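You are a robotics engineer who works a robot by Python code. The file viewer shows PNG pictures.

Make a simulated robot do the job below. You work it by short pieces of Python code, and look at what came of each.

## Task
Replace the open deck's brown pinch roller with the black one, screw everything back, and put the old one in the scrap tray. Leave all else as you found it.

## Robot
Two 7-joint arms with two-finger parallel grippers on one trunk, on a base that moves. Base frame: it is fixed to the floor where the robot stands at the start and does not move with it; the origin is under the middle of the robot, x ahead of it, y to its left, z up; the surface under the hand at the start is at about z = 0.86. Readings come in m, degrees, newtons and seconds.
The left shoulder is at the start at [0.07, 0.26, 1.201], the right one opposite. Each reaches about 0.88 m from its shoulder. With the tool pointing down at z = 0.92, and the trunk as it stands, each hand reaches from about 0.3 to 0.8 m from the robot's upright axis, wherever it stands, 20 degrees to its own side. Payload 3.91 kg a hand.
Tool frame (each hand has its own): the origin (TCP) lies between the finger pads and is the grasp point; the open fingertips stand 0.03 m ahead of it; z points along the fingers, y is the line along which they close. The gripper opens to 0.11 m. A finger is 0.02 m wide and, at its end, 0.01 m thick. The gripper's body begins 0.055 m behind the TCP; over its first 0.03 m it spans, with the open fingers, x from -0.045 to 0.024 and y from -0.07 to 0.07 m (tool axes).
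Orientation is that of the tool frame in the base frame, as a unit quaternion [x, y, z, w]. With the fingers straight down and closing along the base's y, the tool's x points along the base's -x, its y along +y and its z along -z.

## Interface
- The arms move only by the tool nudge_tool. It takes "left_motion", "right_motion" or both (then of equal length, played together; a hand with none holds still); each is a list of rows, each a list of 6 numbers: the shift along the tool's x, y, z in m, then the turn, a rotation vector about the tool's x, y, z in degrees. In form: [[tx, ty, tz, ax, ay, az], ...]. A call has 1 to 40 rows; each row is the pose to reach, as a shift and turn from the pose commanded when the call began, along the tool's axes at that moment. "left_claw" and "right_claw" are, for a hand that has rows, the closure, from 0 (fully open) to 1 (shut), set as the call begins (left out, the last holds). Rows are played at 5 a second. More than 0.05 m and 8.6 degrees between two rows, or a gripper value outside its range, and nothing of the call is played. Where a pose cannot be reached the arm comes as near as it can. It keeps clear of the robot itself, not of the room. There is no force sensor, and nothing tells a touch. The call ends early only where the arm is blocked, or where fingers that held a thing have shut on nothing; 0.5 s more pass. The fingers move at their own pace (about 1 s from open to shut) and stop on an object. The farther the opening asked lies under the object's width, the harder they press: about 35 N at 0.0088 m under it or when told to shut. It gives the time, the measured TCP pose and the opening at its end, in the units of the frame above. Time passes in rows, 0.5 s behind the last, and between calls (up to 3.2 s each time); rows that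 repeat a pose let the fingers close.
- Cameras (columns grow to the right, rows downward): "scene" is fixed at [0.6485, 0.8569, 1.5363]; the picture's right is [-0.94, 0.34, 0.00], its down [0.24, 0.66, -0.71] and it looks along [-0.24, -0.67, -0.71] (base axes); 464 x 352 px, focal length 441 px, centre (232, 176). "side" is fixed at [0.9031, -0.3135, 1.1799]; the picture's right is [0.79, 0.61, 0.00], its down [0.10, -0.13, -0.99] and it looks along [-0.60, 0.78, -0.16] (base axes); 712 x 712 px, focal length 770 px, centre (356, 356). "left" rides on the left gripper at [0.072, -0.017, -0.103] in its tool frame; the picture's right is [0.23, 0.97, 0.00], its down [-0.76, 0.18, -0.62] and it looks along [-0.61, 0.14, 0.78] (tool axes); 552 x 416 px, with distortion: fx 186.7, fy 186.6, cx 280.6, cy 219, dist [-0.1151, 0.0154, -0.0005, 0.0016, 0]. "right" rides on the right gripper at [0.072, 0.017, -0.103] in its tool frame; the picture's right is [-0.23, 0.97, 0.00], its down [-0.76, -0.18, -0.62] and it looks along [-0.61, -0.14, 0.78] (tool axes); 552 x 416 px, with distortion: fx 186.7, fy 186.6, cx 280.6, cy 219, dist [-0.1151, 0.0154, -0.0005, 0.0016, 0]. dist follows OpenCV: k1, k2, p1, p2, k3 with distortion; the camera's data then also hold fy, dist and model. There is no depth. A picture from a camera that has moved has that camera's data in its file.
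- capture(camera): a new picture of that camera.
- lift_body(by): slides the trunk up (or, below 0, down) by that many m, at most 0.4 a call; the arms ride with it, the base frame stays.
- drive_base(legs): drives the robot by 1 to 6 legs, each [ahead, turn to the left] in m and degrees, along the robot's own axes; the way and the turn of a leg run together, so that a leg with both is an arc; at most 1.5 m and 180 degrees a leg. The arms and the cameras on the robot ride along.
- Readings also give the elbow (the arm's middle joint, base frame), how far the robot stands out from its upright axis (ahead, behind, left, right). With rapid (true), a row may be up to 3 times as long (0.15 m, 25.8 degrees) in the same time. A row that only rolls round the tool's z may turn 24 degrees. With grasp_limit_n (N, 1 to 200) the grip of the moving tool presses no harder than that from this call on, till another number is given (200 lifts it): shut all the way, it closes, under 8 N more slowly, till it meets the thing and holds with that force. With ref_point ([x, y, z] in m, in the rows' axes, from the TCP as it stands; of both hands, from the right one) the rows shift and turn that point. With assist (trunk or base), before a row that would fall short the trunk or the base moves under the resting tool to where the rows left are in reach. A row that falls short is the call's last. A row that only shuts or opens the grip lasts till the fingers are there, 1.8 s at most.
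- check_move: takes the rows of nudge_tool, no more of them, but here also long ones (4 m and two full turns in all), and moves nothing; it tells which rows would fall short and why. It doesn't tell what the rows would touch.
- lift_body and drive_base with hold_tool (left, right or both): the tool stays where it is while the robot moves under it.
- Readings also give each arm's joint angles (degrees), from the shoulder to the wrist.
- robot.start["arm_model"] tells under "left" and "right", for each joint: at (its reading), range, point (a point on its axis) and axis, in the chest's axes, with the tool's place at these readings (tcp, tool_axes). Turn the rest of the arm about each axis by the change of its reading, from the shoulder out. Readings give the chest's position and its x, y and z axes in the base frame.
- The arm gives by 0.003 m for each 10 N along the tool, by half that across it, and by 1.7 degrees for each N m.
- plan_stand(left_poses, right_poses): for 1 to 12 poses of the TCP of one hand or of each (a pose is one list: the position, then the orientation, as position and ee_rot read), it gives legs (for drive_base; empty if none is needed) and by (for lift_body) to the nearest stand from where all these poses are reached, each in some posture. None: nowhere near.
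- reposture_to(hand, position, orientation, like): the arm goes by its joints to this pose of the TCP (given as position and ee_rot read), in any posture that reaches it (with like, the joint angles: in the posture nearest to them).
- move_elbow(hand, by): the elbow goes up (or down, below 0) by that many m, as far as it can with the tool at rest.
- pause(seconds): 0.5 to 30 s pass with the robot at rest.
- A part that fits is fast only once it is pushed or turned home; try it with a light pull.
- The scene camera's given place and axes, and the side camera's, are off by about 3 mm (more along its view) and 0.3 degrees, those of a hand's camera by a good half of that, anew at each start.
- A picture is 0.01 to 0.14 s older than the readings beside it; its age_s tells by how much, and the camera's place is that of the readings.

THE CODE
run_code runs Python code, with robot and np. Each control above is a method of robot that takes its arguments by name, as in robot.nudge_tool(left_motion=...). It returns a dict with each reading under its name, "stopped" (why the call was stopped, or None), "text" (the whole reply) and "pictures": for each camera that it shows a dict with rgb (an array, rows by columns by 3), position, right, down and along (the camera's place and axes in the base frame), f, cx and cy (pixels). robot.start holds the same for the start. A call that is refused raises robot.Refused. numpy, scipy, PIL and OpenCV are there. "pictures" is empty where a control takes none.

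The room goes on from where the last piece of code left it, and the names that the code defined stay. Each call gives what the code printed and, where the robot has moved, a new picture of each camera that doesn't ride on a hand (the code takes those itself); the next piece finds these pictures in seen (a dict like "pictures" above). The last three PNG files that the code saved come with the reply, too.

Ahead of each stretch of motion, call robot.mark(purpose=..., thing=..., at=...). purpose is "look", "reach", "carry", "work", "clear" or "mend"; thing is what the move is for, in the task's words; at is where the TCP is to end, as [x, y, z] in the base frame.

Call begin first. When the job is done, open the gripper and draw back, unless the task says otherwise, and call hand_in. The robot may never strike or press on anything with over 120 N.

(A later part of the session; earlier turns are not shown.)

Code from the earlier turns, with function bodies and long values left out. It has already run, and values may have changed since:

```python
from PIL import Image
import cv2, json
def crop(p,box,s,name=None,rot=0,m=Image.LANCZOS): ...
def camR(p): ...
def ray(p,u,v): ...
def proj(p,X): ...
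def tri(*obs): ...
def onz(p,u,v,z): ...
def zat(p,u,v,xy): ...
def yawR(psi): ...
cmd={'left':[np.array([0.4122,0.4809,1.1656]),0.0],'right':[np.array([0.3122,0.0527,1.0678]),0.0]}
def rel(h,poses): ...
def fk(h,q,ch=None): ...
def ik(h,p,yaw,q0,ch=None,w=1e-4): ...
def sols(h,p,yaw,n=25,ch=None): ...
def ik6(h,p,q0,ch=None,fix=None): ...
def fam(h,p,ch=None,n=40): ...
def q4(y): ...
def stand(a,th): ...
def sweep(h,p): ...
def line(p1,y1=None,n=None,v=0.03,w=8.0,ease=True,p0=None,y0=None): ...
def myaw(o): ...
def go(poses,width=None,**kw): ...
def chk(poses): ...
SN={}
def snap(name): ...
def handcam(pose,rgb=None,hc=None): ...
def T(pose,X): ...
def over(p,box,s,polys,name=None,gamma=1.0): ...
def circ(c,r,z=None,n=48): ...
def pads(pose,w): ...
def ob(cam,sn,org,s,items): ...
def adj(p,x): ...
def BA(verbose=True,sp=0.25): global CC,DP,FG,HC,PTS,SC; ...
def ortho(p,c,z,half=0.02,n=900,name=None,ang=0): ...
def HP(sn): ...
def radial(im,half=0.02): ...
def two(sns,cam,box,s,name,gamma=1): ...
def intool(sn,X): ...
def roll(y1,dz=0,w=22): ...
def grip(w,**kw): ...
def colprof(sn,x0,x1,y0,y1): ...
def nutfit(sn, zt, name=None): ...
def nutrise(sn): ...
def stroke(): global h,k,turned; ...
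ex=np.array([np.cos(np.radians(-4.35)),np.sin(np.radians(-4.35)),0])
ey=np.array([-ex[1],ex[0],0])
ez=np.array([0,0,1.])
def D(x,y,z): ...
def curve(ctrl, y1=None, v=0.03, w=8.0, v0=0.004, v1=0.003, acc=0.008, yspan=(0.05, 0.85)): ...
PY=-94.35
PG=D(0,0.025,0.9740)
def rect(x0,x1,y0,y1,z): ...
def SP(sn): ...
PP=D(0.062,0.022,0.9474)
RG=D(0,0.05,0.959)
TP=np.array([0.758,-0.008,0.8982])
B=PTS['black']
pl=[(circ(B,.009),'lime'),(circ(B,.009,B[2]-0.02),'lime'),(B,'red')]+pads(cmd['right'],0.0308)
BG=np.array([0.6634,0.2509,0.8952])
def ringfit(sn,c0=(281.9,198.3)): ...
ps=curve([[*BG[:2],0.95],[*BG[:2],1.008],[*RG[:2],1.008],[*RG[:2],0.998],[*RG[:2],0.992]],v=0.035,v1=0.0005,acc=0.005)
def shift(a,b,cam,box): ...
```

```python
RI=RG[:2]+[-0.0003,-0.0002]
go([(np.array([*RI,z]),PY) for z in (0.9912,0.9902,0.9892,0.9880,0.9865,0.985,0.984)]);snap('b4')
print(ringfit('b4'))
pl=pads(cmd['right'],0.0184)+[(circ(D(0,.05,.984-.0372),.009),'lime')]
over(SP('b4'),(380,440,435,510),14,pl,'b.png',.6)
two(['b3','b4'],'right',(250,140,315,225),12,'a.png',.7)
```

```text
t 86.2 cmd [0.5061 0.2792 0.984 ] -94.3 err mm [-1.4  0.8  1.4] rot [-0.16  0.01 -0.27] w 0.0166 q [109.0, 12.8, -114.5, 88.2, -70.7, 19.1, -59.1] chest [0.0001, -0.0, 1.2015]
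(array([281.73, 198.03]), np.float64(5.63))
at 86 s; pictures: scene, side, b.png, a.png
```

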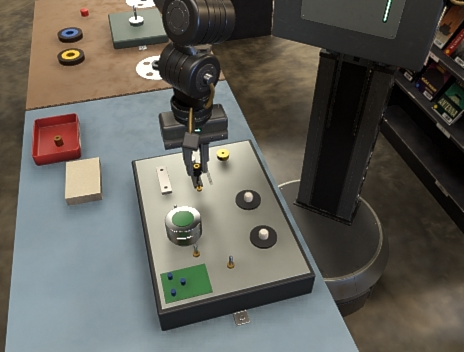

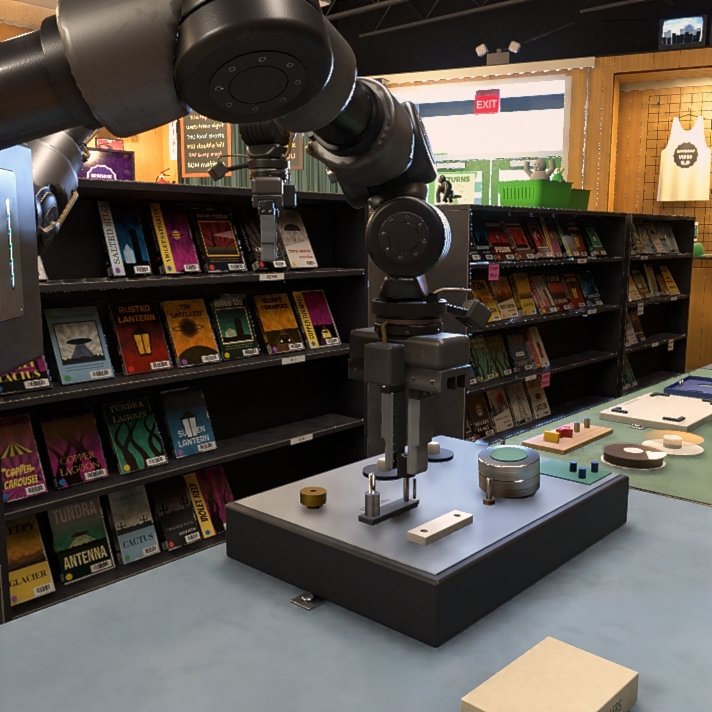

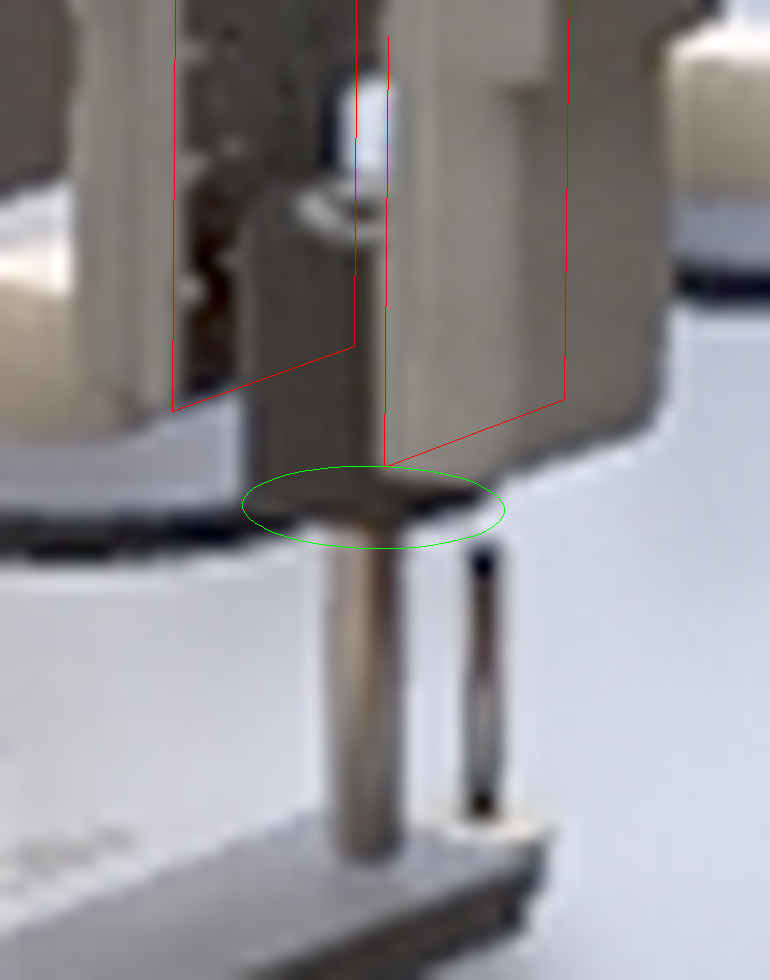

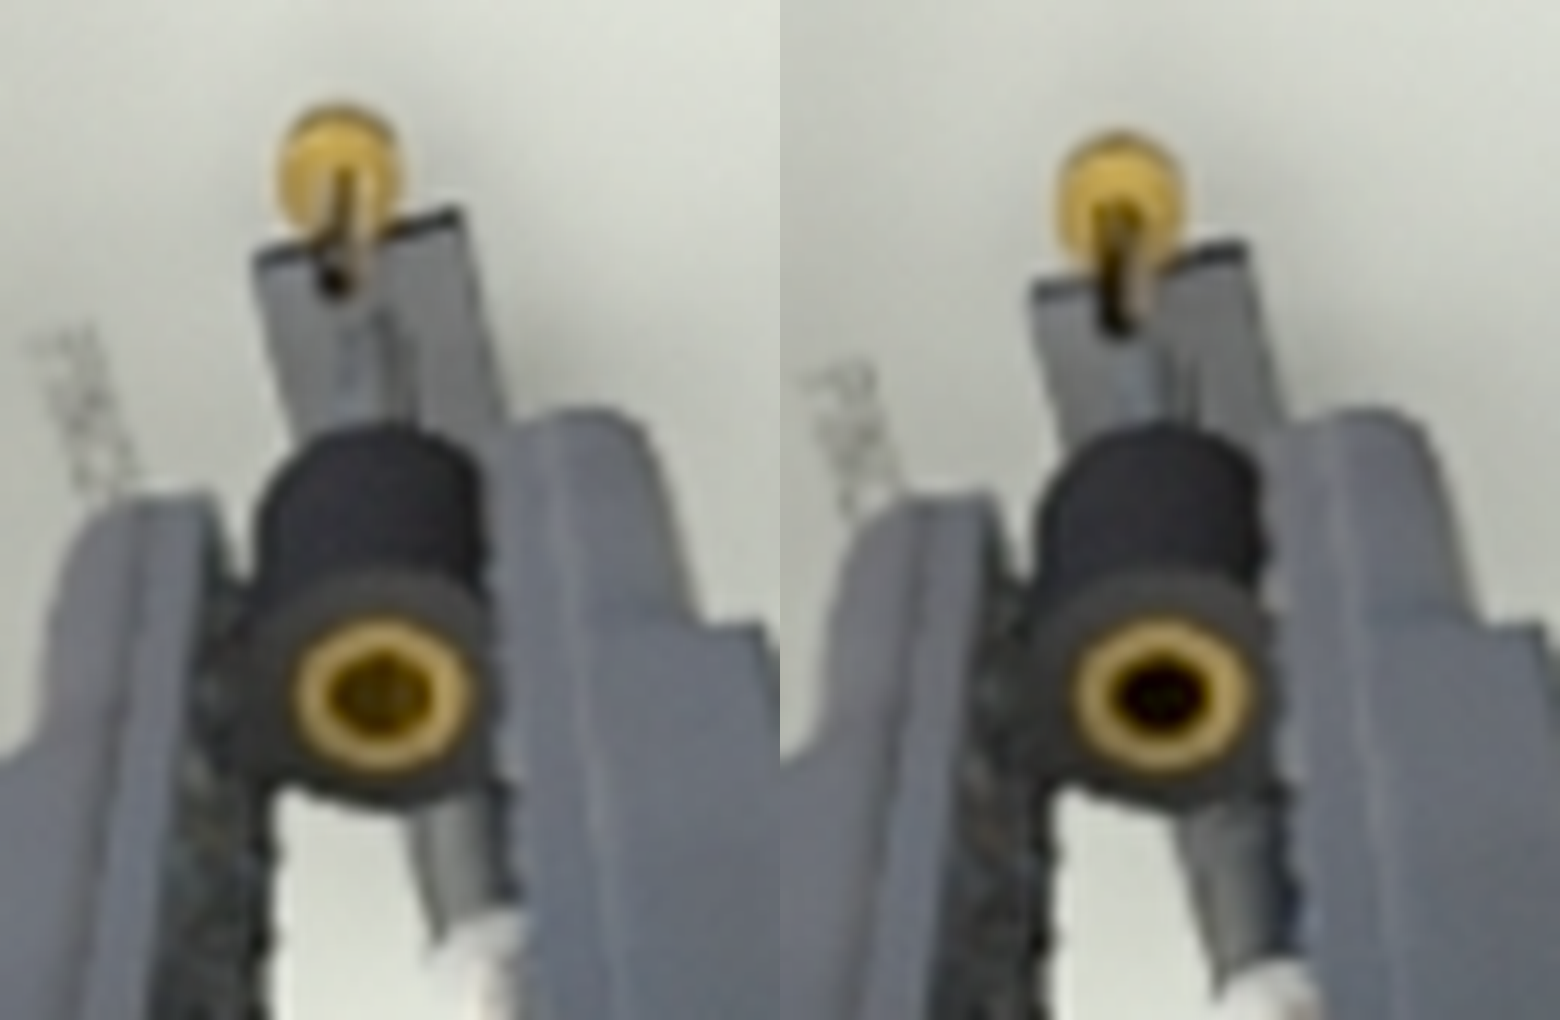

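```python
go(line([*RI,0.9586],n=8));snap('b5')
print(ringfit('b5'),shift('r1','b5','side',(409,465,432,500)))
two(['r1','b5'],'right',(250,150,315,225),12,'a.png',.7)
two(['r1','b5'],'side',(380,455,435,515),14,'b.png',.6)
```

```text
t 88.0 cmd [0.5061 0.2792 0.9586] -94.3 err mm [-0.8  0.5  1.3] rot [-0.16  0.01 -0.19] w 0.0166 q [106.3, 12.6, -115.2, 87.9, -69.3, 16.7, -59.0] chest [0.0001, -0.0001, 1.2014]
(array([281.83, 198.58]), np.float64(5.97)) (array([ 0.21, -0.39]), np.float64(0.981))
at 88 s; pictures: scene, side, a.png, b.png
```

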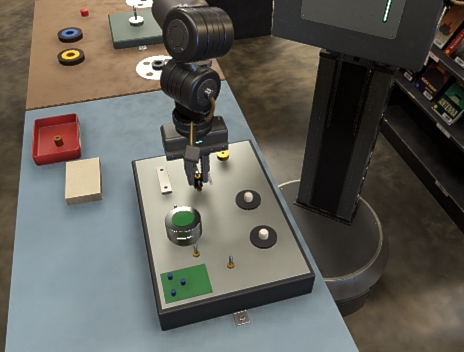

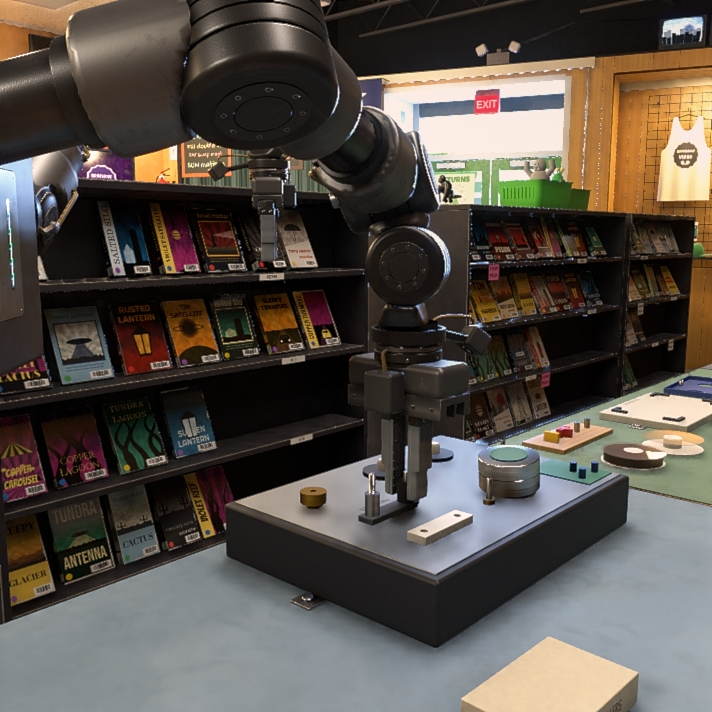

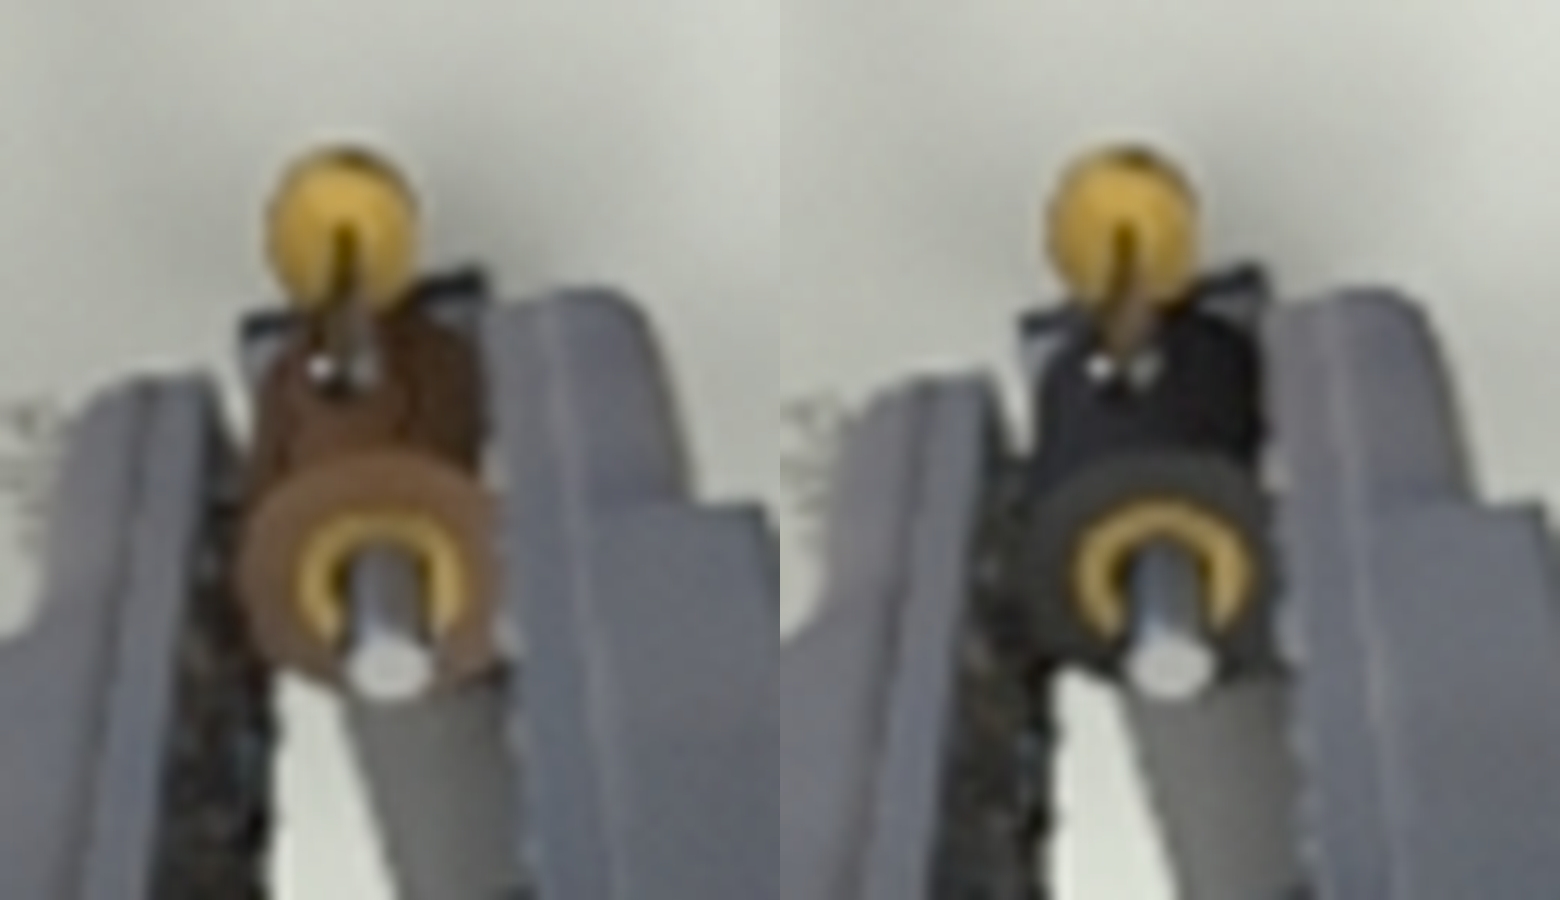

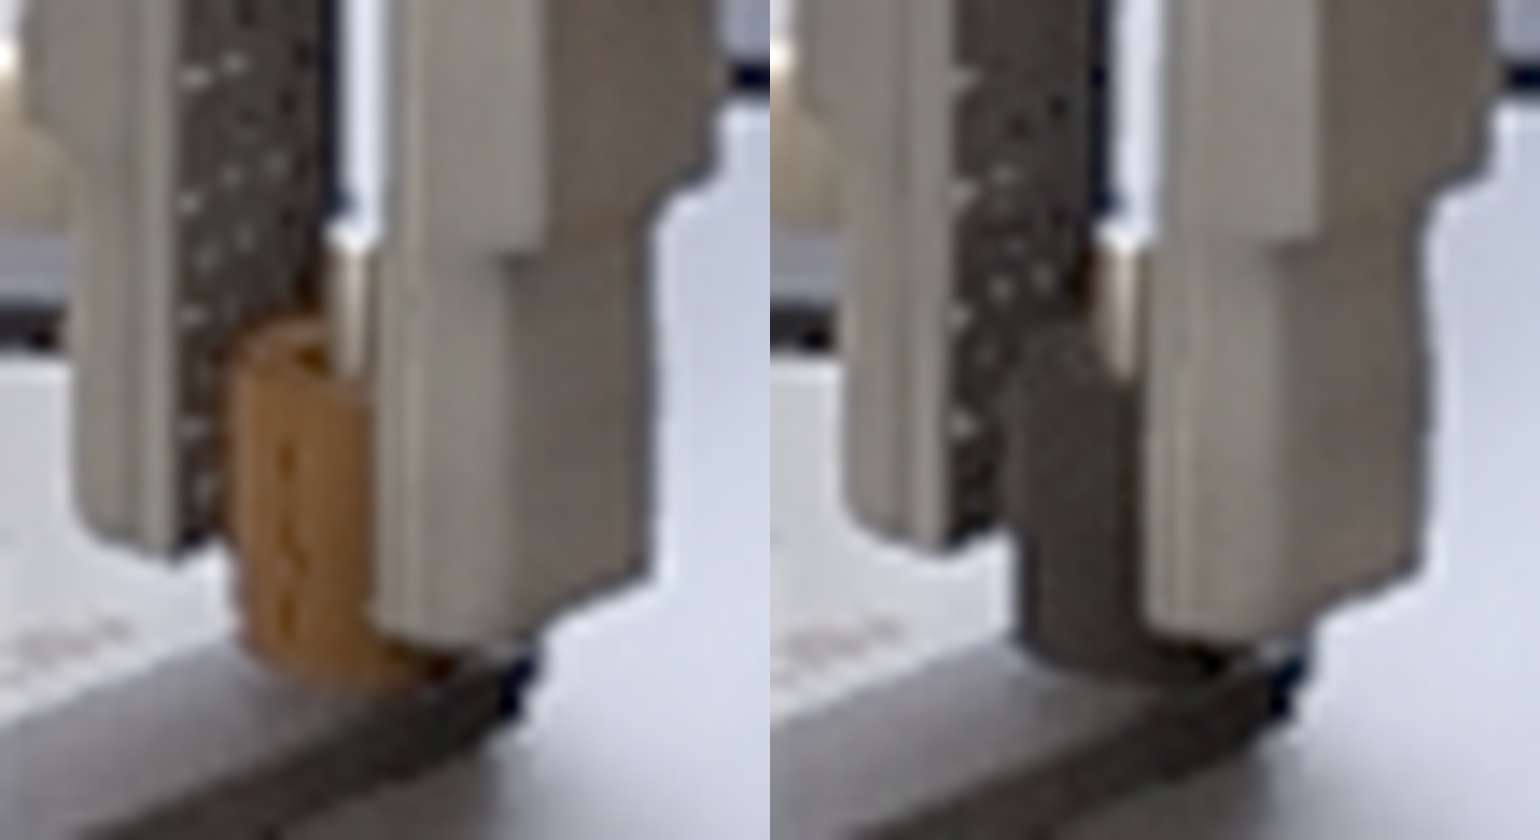

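```python
robot.mark(purpose='clear',thing="new black pinch roller",at=[*map(float,RI),0.9586])
grip(0.031);snap('b6')
PP2=PP+[0,-0.0001,0.0003]
robot.mark(purpose='reach',thing="keeper plate",at=list(map(float,PP2)))
ps=curve([[*RI,0.978],[*RI,0.996],[*PP2[:2],0.996],[*PP2[:2],0.972],PP2],v1=0.001,acc=0.006);print(len(ps))
go(ps);snap('q0')
for bx in ((266,155,282,171),(282,212,294,224)): print(shift('pp','q0','right',bx),shift('pp','ppo','right',bx))
two(['pp','q0'],'right',(230,120,330,250),8,'a.png',.8)
two(['ppo','q0'],'side',(350,460,480,550),6,'b.png',.7)
```

```text
t 88.6 cmd [0.5061 0.2792 0.9586] -94.3 err mm [-0.8  0.8  1.1] rot [-0.16  0.01 -0.27] w 0.0313 q [106.3, 12.6, -115.2, 87.8, -69.2, 16.7, -59.1] chest [0.0001, -0.0001, 1.2015]
11
t 91.2 cmd [0.5661 0.2466 0.9477] -94.3 err mm [-0.1  0.3  0. ] rot [-0.16  0.01 -0.27] w 0.0313 q [106.3, 18.3, -119.8, 84.8, -67.1, 17.6, -67.8] chest [0.0001, 0.0015, 1.2014]
(array([-1.06,  0.72]), np.float64(0.984)) (array([-0.13,  0.78]), np.float64(0.986))
(array([-0.86,  0.14]), np.float64(0.978)) (array([-0.14,  0.51]), np.float64(0.976))
at 91 s; pictures: scene, side, a.png, b.png
```

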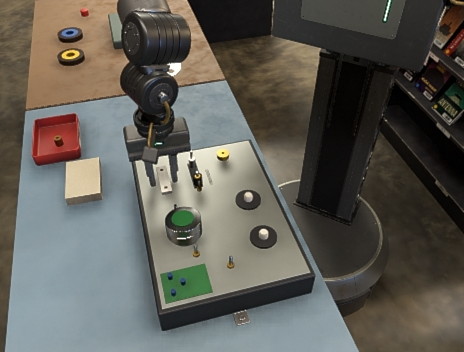

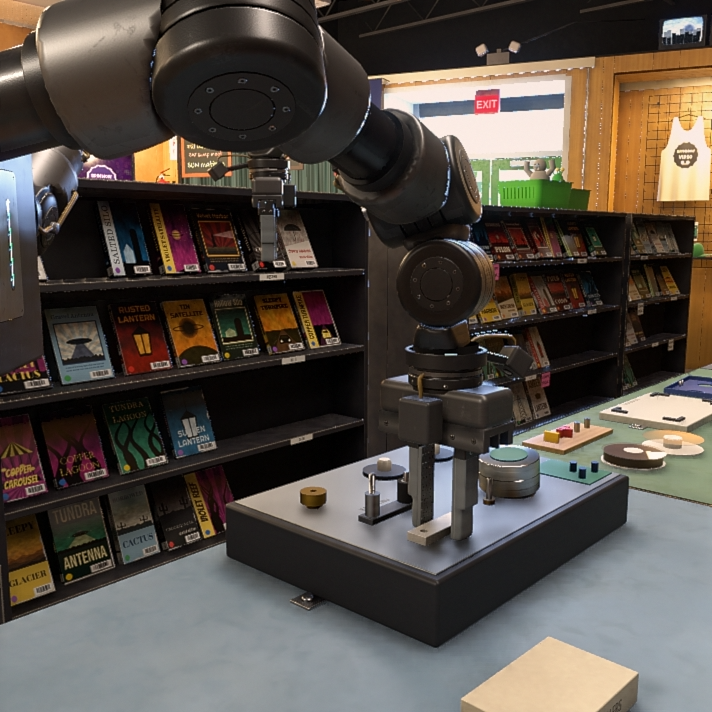

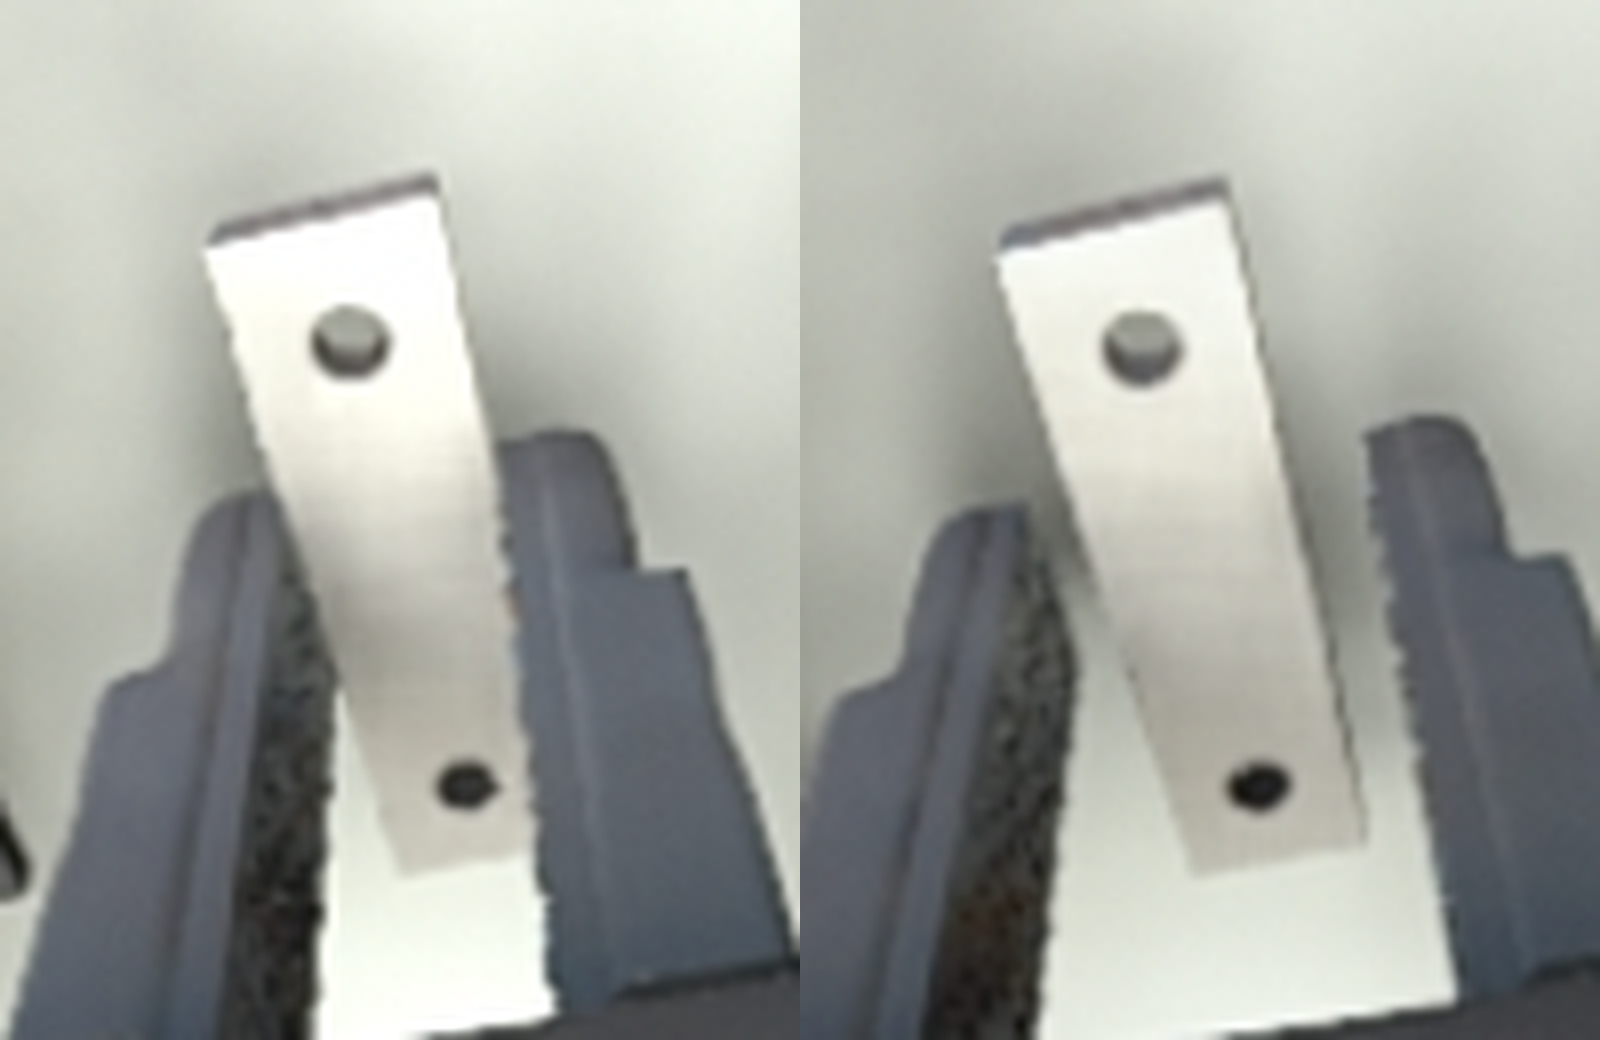

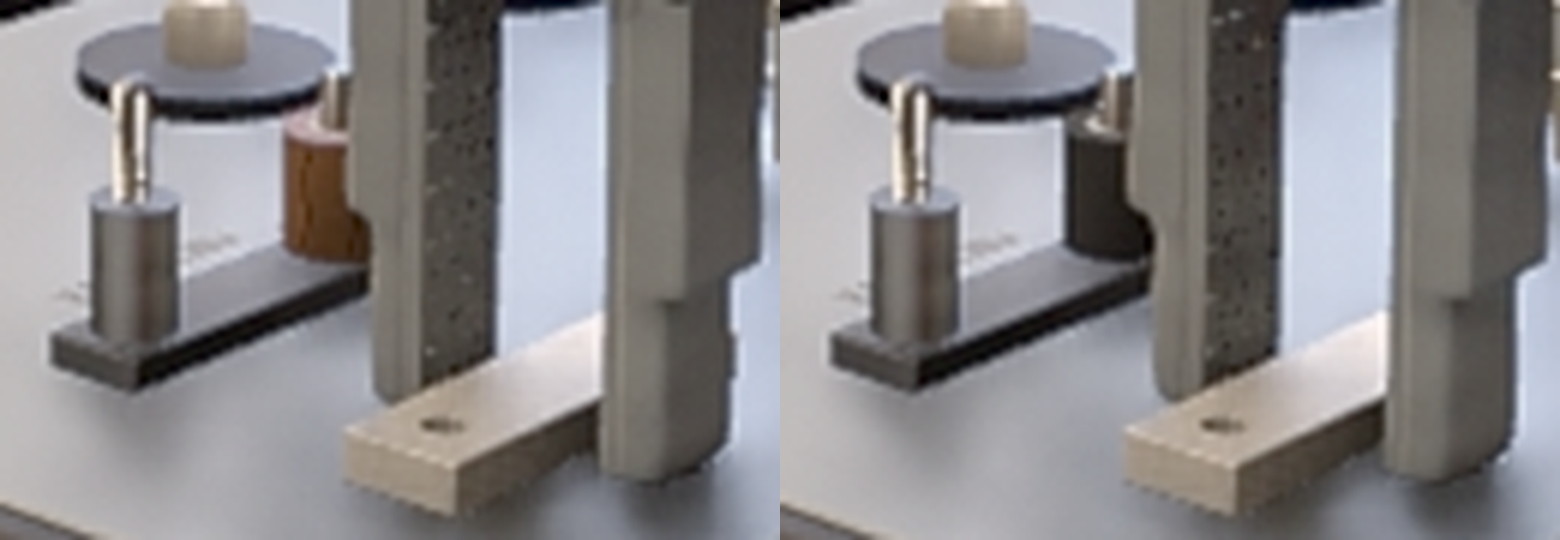

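```python
grip(0.0);snap('q1')
robot.mark(purpose='carry',thing="keeper plate back onto its stud and the roller pin",at=list(map(float,PG)))
PI=PG[:2]+[-0.0002,0]
ps=curve([[*PP2[:2],0.975],[*PP2[:2],1.010],[*PI,1.010],[*PI,1.003],[*PI,0.999]],v=0.03,v1=0.0005,acc=0.005);print(len(ps))
go(ps);snap('q2')
for bx in ((266,155,282,171),(282,212,294,224)): print('in hand',shift('p2','q2','right',bx),shift('pp','q1','right',bx))
print('capstan base',shift('p2','q2','right',(263,117,280,128)),'text',shift('p2','q2','right',(242,138,253,160)))
print('side near finger',shift('p2','q2','side',(392,430,416,466)),'plate end',shift('p2','q2','side',(354,455,380,472)),'other',shift('p2','q2','side',(414,443,425,460)))
two(['p2','q2'],'right',(230,110,330,240),8,'a.png',.8)
two(['p2','q2'],'side',(350,435,430,515),10,'b.png',.7)
```

```text
t 92.0 cmd [0.5661 0.2466 0.9477] -94.3 err mm [ 0.   0.5 -0.2] rot [-0.16  0.01 -0.27] w 0.0189 q [106.3, 18.2, -119.8, 84.8, -67.1, 17.6, -67.8] chest [0.0002, 0.0015, 1.2014]
12
t 94.9 cmd [0.5043 0.2544 0.999 ] -94.3 err mm [-0.9 -0.1  0.8] rot [-0.32  0.01 -0.27] w 0.0189 q [111.1, 16.5, -113.3, 94.7, -71.7, 18.8, -56.7] chest [0.0002, 0.0015, 1.2014]
in hand (array([0.  , 0.93]), np.float64(0.955)) (array([0.07, 0.93]), np.float64(0.989))
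in hand (array([0.12, 0.39]), np.float64(0.986)) (array([0.11, 0.44]), np.float64(0.982))
capstan base (array([ 1.6 , -0.68]), np.float64(0.877)) text (array([ 1.2 , -0.79]), np.float64(0.978))
side near finger (array([-0.96, -0.64]), np.float64(0.936)) plate end (array([-1.13, -0.71]), np.float64(0.89)) other (array([-1.19, -0.53]), np.float64(0.876))
at 95 s; pictures: scene, side, a.png, b.png
```

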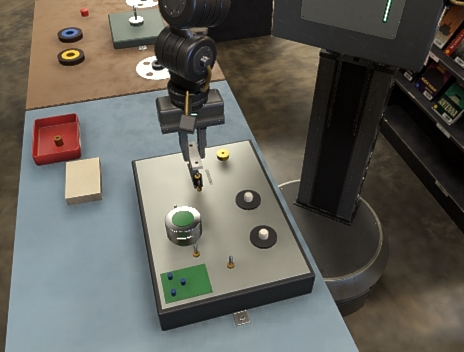

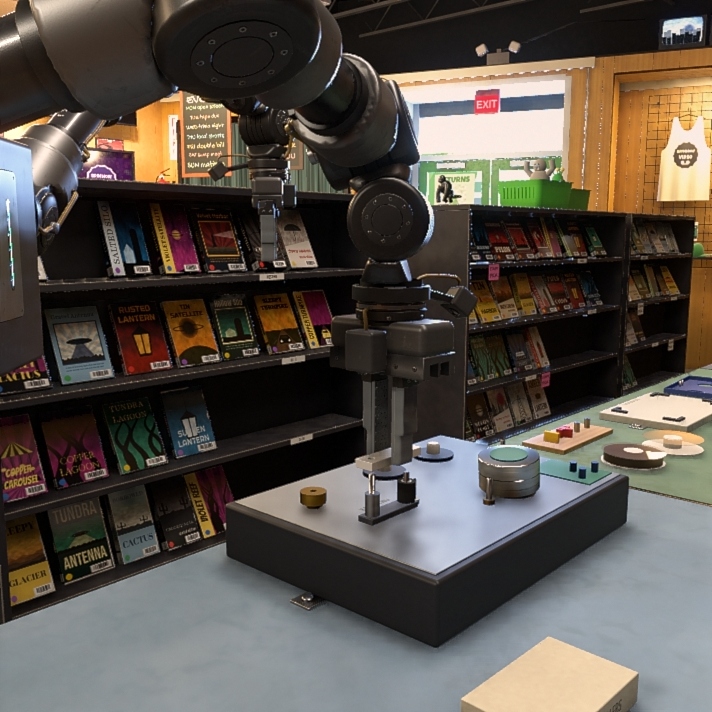

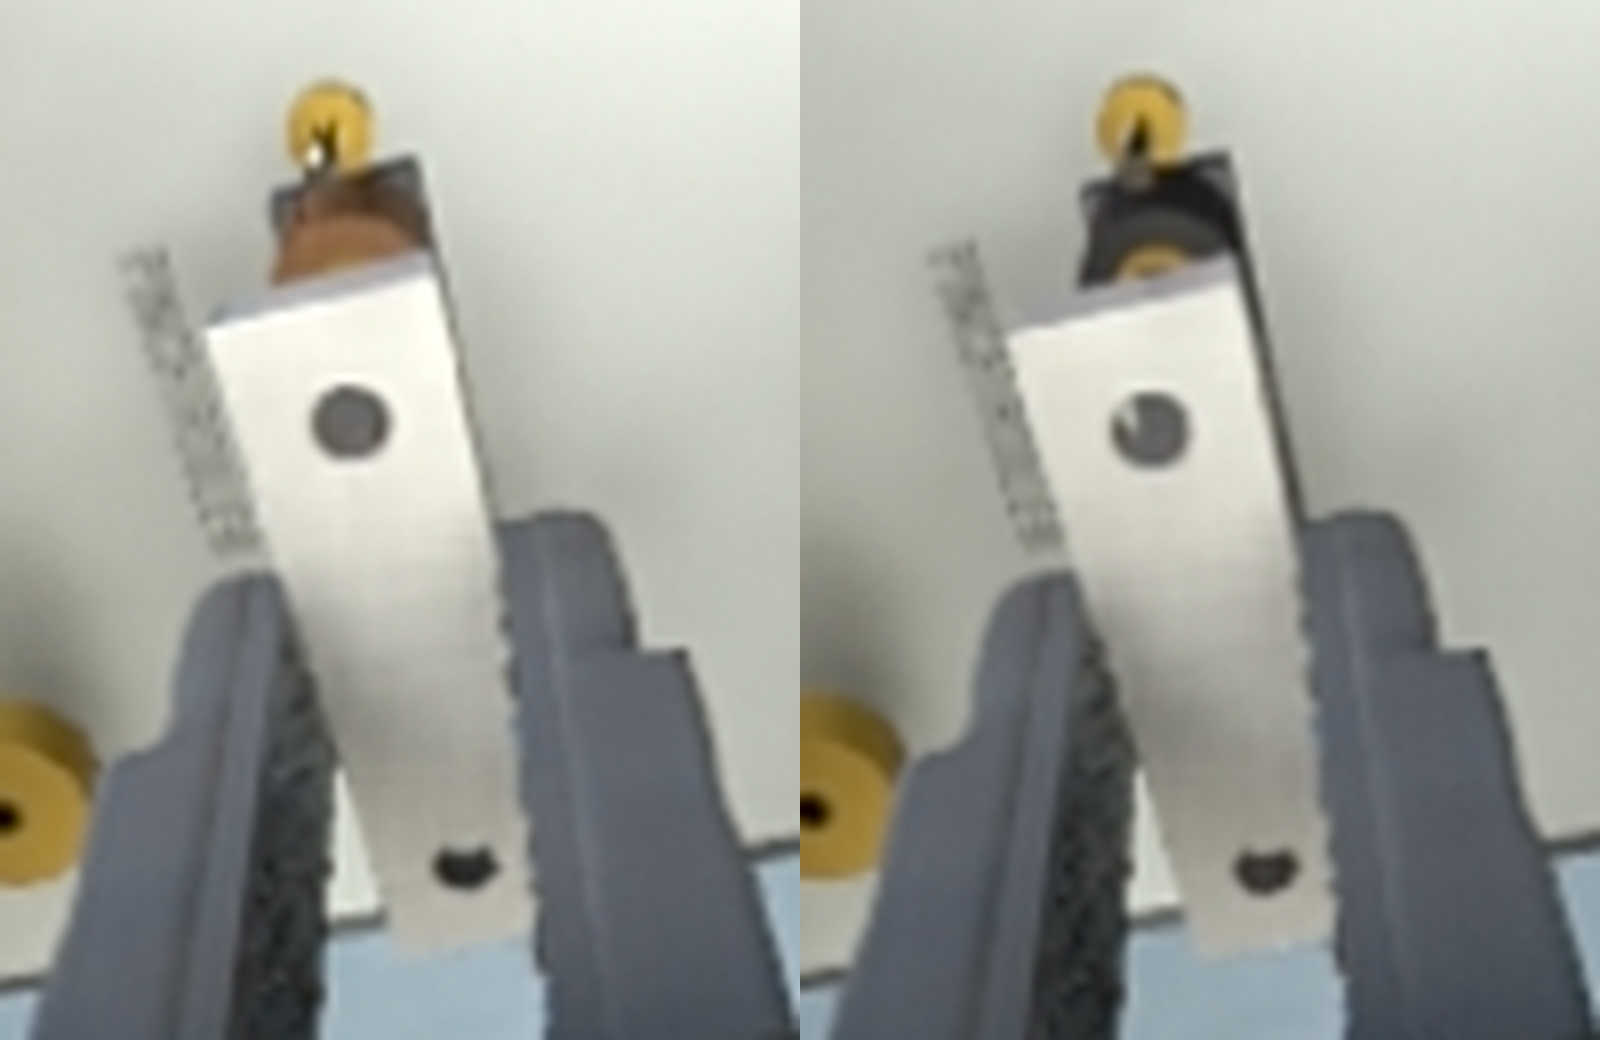

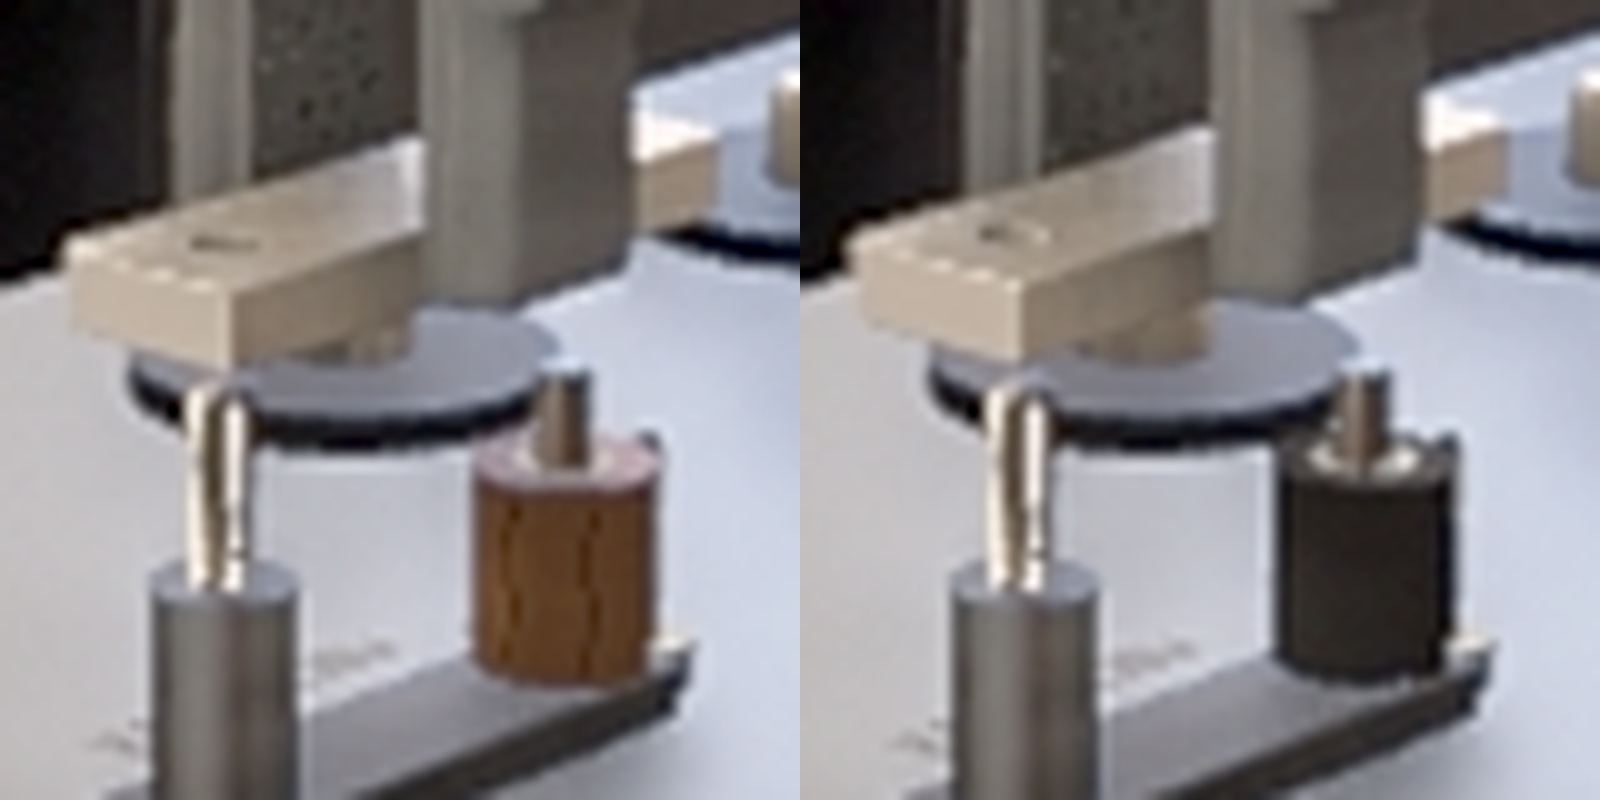

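```python
snap('q3')
def solve_hand(a,b,handboxes,sideboxes):
    pose=SN[a]['cmd'];H=handcam(pose);A=[];y=[]
    for bx,z in handboxes:
        s,c=shift(a,b,'right',bx);X=onz(H,(bx[0]+bx[2])/2,(bx[1]+bx[3])/2,z);print('hand',bx,s,c)
        J=np.stack([proj(H,X-e*1e-3)-proj(H,X) for e in np.eye(3)]+[proj(handcam((pose[0],pose[1]+1)),X)-proj(H,X)],1);A+=list(J);y+=list(s)
    for bx in sideboxes:
        s,c=shift(a,b,'side',bx);X=T(pose,[0,0,.02]);print('side',bx,s,c)
        J=np.stack([proj(SC,X+e*1e-3)-proj(SC,X) for e in np.eye(3)]+[np.zeros(2)],1);A+=list(2*J);y+=list(2*s)
    x=np.linalg.lstsq(np.array(A),np.array(y),rcond=None)[0];print('hand offset mm, yaw',x.round(2),'res',(np.array(A)@x-y).round(2));return x
hb=[((263,117,280,128),0.921),((242,138,253,160),0.9165),((220,195,244,224),0.93)]
x=solve_hand('p2','q3',hb,[(392,430,416,466)])
x2=solve_hand('q2','q3',hb,[(392,430,416,466)])
H=handcam(SN['p2']['cmd']);A=[];y=[]
for bx,X in (((266,155,282,171),D(0,.05,.9758)),((282,212,294,224),D(0,0,.9758))):
    s,c=shift('p2','q3','right',bx);A+=list(np.stack([proj(H,X+e*1e-3)-proj(H,X) for e in np.eye(3)],1));y+=list(s)
print('plate in hand',np.linalg.lstsq(np.array(A),np.array(y),rcond=None)[0],np.array(A).round(2),y)
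print('plate end',shift('p2','q3','side',(354,455,380,472)))
pl=[(rect(-.01,.01,-.0105,.0605,0.9758),'lime'),(D(0,.05,.9758),'red'),(D(0,0,.9758),'red'),(circ(D(0,.05,.942),.009),'cyan'),(circ(D(0,.0635,.9225),.005),'cyan')]
a=over(HP('p2'),(240,110,320,240),8,pl)
pl=[(rect(-.01,.01,-.0105,.0605,0.9508),'lime'),(D(0,.05,.9508),'red'),(D(0,0,.9508),'red'),(circ(D(0,.05,.942),.009),'cyan'),(circ(D(0,.0635,.9225),.005),'cyan')]
b=over(HP('p1'),(240,110,320,240),8,pl);Image.fromarray(np.hstack([b,a])).save('a.png')
```

```text
hand (263, 117, 280, 128) [ 1.6  -0.69] 0.875
hand (242, 138, 253, 160) [ 1.21 -0.77] 0.978
hand (220, 195, 244, 224) [ 0.96 -0.81] 0.938
side (392, 430, 416, 466) [-0.96 -0.63] 0.935
hand offset mm, yaw [-1.18 -0.    0.43  0.31] res [-0.07  0.11  0.03  0.07 -0.22  0.11 -0.16 -0.07]
hand (263, 117, 280, 128) [ 0. -0.] 0.999
hand (242, 138, 253, 160) [0.01 0.02] 0.994
hand (220, 195, 244, 224) [-0.    0.01] 0.998
side (392, 430, 416, 466) [0. 0.] 0.999
hand offset mm, yaw [-0.    0.01 -0.   -0.  ] res [ 0.    0.01 -0.01 -0.01  0.01 -0.    0.    0.  ]
plate in hand [-0.2172 -0.8324 -0.5153] [[ 1.38 -0.46 -0.04]
 [-0.42 -1.32  0.55]
 [ 1.14 -0.32  0.04]
 [-0.28 -0.89  0.74]] [np.float64(0.01), np.float64(0.93), np.float64(0.12), np.float64(0.39)]
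plate end (array([-1.13, -0.71]), np.float64(0.89))
at 95 s; pictures: a.png
```

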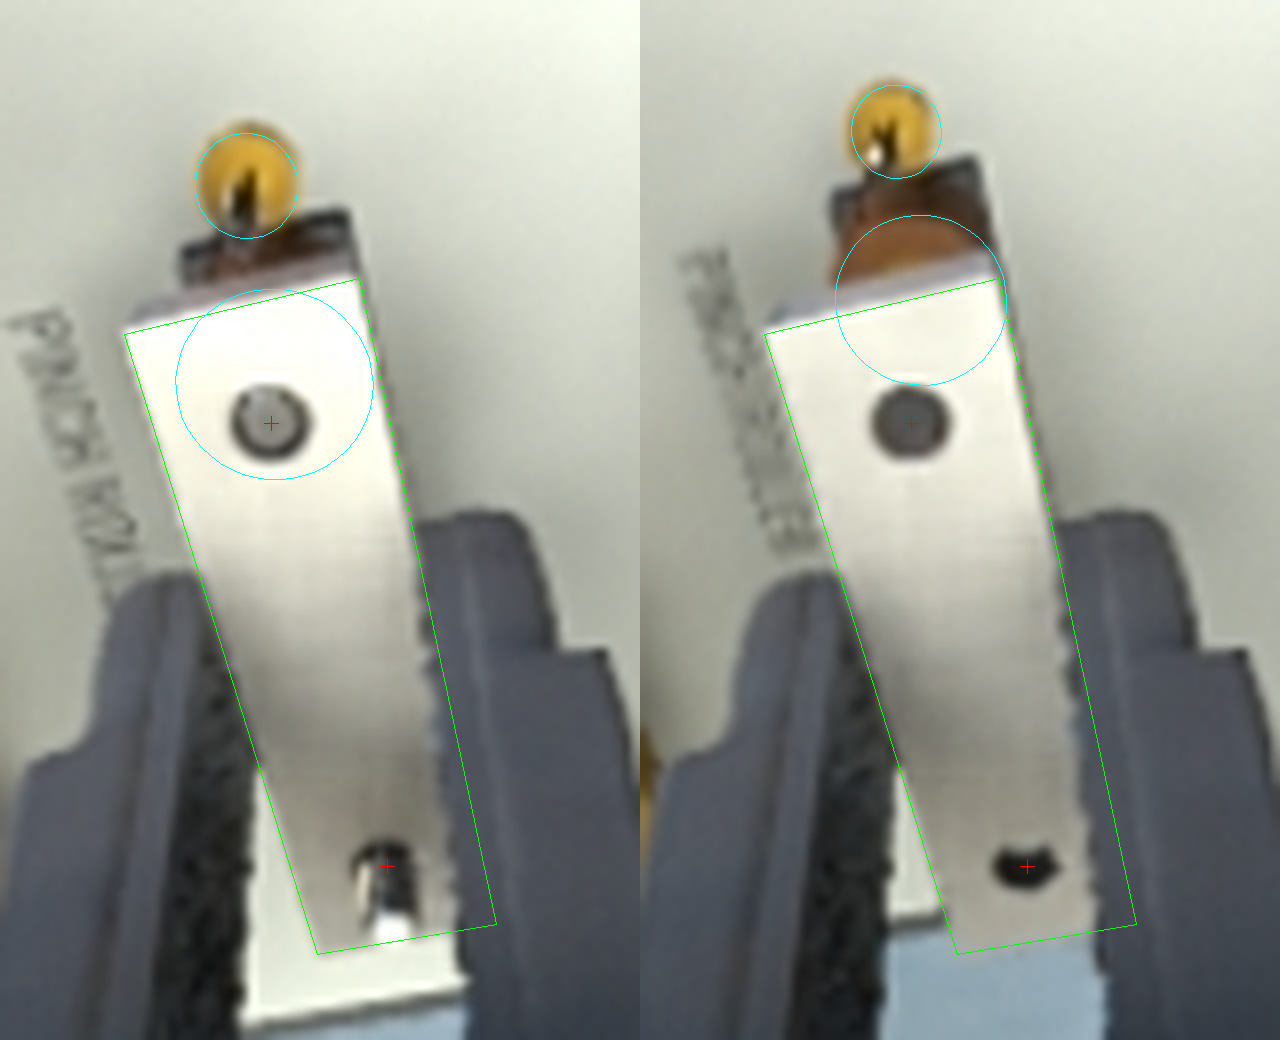

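```python
PI=PI+[0.00075,0.00035];PY2=PY-0.25
go([(np.array([*PI,z]),PY2) for z in (0.9975,0.996,0.995)]);snap('q4')
# absolute hand pose from deck features, referred to the picture in which the plate sat on its pins
def warp_pose(ref,cur,patches,side=None,verbose=True):
    from scipy.ndimage import map_coordinates
    from scipy.optimize import minimize
    def g(k,cam='right'):
        Y=SN[k][cam]['rgb'].astype(np.float32)@np.array([.3,.59,.11],np.float32);return cv2.GaussianBlur(Y,(0,0),.7)-cv2.GaussianBlur(Y,(0,0),3)
    A,B_=g(ref),g(cur);Hr=handcam(SN[ref]['cmd']);pose=SN[cur]['cmd'];Hc=handcam(pose);M=[];y=[]
    for c,hx,hy in patches:
        gx,gy=np.meshgrid(np.arange(-hx,hx,.0006),np.arange(-hy,hy,.0006));X=c+gx.reshape(-1,1)*ex+gy.reshape(-1,1)*ey
        ur=proj(Hr,X)-.5;uc=proj(Hc,X)-.5;t=map_coordinates(A,[ur[:,1],ur[:,0]],order=1)
        f=lambda s:-np.corrcoef(t,map_coordinates(B_,[uc[:,1]+s[1],uc[:,0]+s[0]],order=1))[0,1]
        s0=np.array(min([(i,j) for i in range(-4,5) for j in range(-4,5)],key=f))
        r=minimize(f,s0,method='Nelder-Mead',options={'initial_simplex':s0+np.array([[0,0],[.4,0],[0,.4]])})
        if verbose: print('  patch',r.x.round(2),round(-r.fun,2))
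        J=np.stack([proj(Hc,c-e*1e-3)-proj(Hc,c) for e in np.eye(3)]+[proj(handcam((pose[0],pose[1]+1)),c)-proj(Hc,c)],1);M+=list(J);y+=list(r.x)
    M+=[[0,0,.3,0],[0,0,0,.3]];y+=[0,0]
    return np.linalg.lstsq(np.array(M),np.array(y),rcond=None)[0].round(2)
tc=onz(HP('p1'),249,162,0.9165)
PATCH=[(D(0,.066,.921),.008,.006),(tc,.005,.012),(np.array([0.444,0.232,0.929]),.008,.010)]
for k_ in ('p2','q3','q4'): print(k_,warp_pose('p1',k_,PATCH),(SN[k_]['cmd'][0]-PG)*1000,SN[k_]['cmd'][1]-PY)
def sideshift(ref,cur,box,X,dX):
    # image motion of a held patch beyond what the 3D shift dX predicts
    pr=proj(SC,X+dX)-proj(SC,X);n=np.round(pr).astype(int)
    SN['_']={'side':{'rgb':np.roll(SN[cur]['side']['rgb'],(-n[1],-n[0]),(0,1))}}
    s,c=shift(ref,'_','side',box);return (s+n-pr).round(2),c
for k_ in ('p2','q3','q4'):
    dz=SN[k_]['cmd'][0][2]-PG[2];print(k_,'plate corner',sideshift('p1',k_,(366,488,379,495),D(.01,-.01,.947),ez*dz),'finger',sideshift('p1',k_,(394,452,412,474),D(.02,.015,.97),ez*dz))
z=0.9508+0.021
pl=[(rect(-.01,.01,-.0105,.0605,z),'lime'),(D(0,0,z),'red'),(np.array([D(0,0,.94),D(0,0,z)]),'red')]
over(SP('q4'),(350,440,430,510),14,pl,'a.png')
```

```text
t 95.7 cmd [0.505  0.2548 0.995 ] -94.6 err mm [-1.   0.8  1. ] rot [-0.16  0.01 -0.02] w 0.0189 q [110.6, 16.5, -113.5, 94.4, -71.4, 18.4, -56.9] chest [0.0002, 0.0015, 1.2014]
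  patch [-0.82  0.42] 0.87
  patch [-1.02  0.42] 0.72
  patch [-0.83  0.4 ] 0.94
p2 [ 0.94  0.06 -0.31  0.09] [ 0.  0. 25.] 0.0
  patch [ 0.34 -0.28] 0.95
  patch [-0.03 -0.13] 0.69
  patch [ 0.09 -0.51] 0.94
q3 [-0.13 -0.09  0.31  0.16] [-0.2  0.  25. ] 0.0
  patch [ 0.1  -0.16] 0.9
  patch [-0.07 -0.26] 0.76
  patch [-0.25 -0.12] 0.92
q4 [ 0.01 -0.15 -0.14  0.19] [ 0.55  0.35 21.  ] -0.25
p2 plate corner (array([0.75, 1.24]), np.float64(0.95)) finger (array([0.87, 1.16]), np.float64(0.754))
q3 plate corner (array([-0.24,  0.49]), np.float64(0.871)) finger (array([-0.13,  0.97]), np.float64(0.72))
q4 plate corner (array([0.85, 0.53]), np.float64(0.928)) finger (array([0.98, 1.04]), np.float64(0.868))
at 96 s; pictures: scene, side, a.png
```

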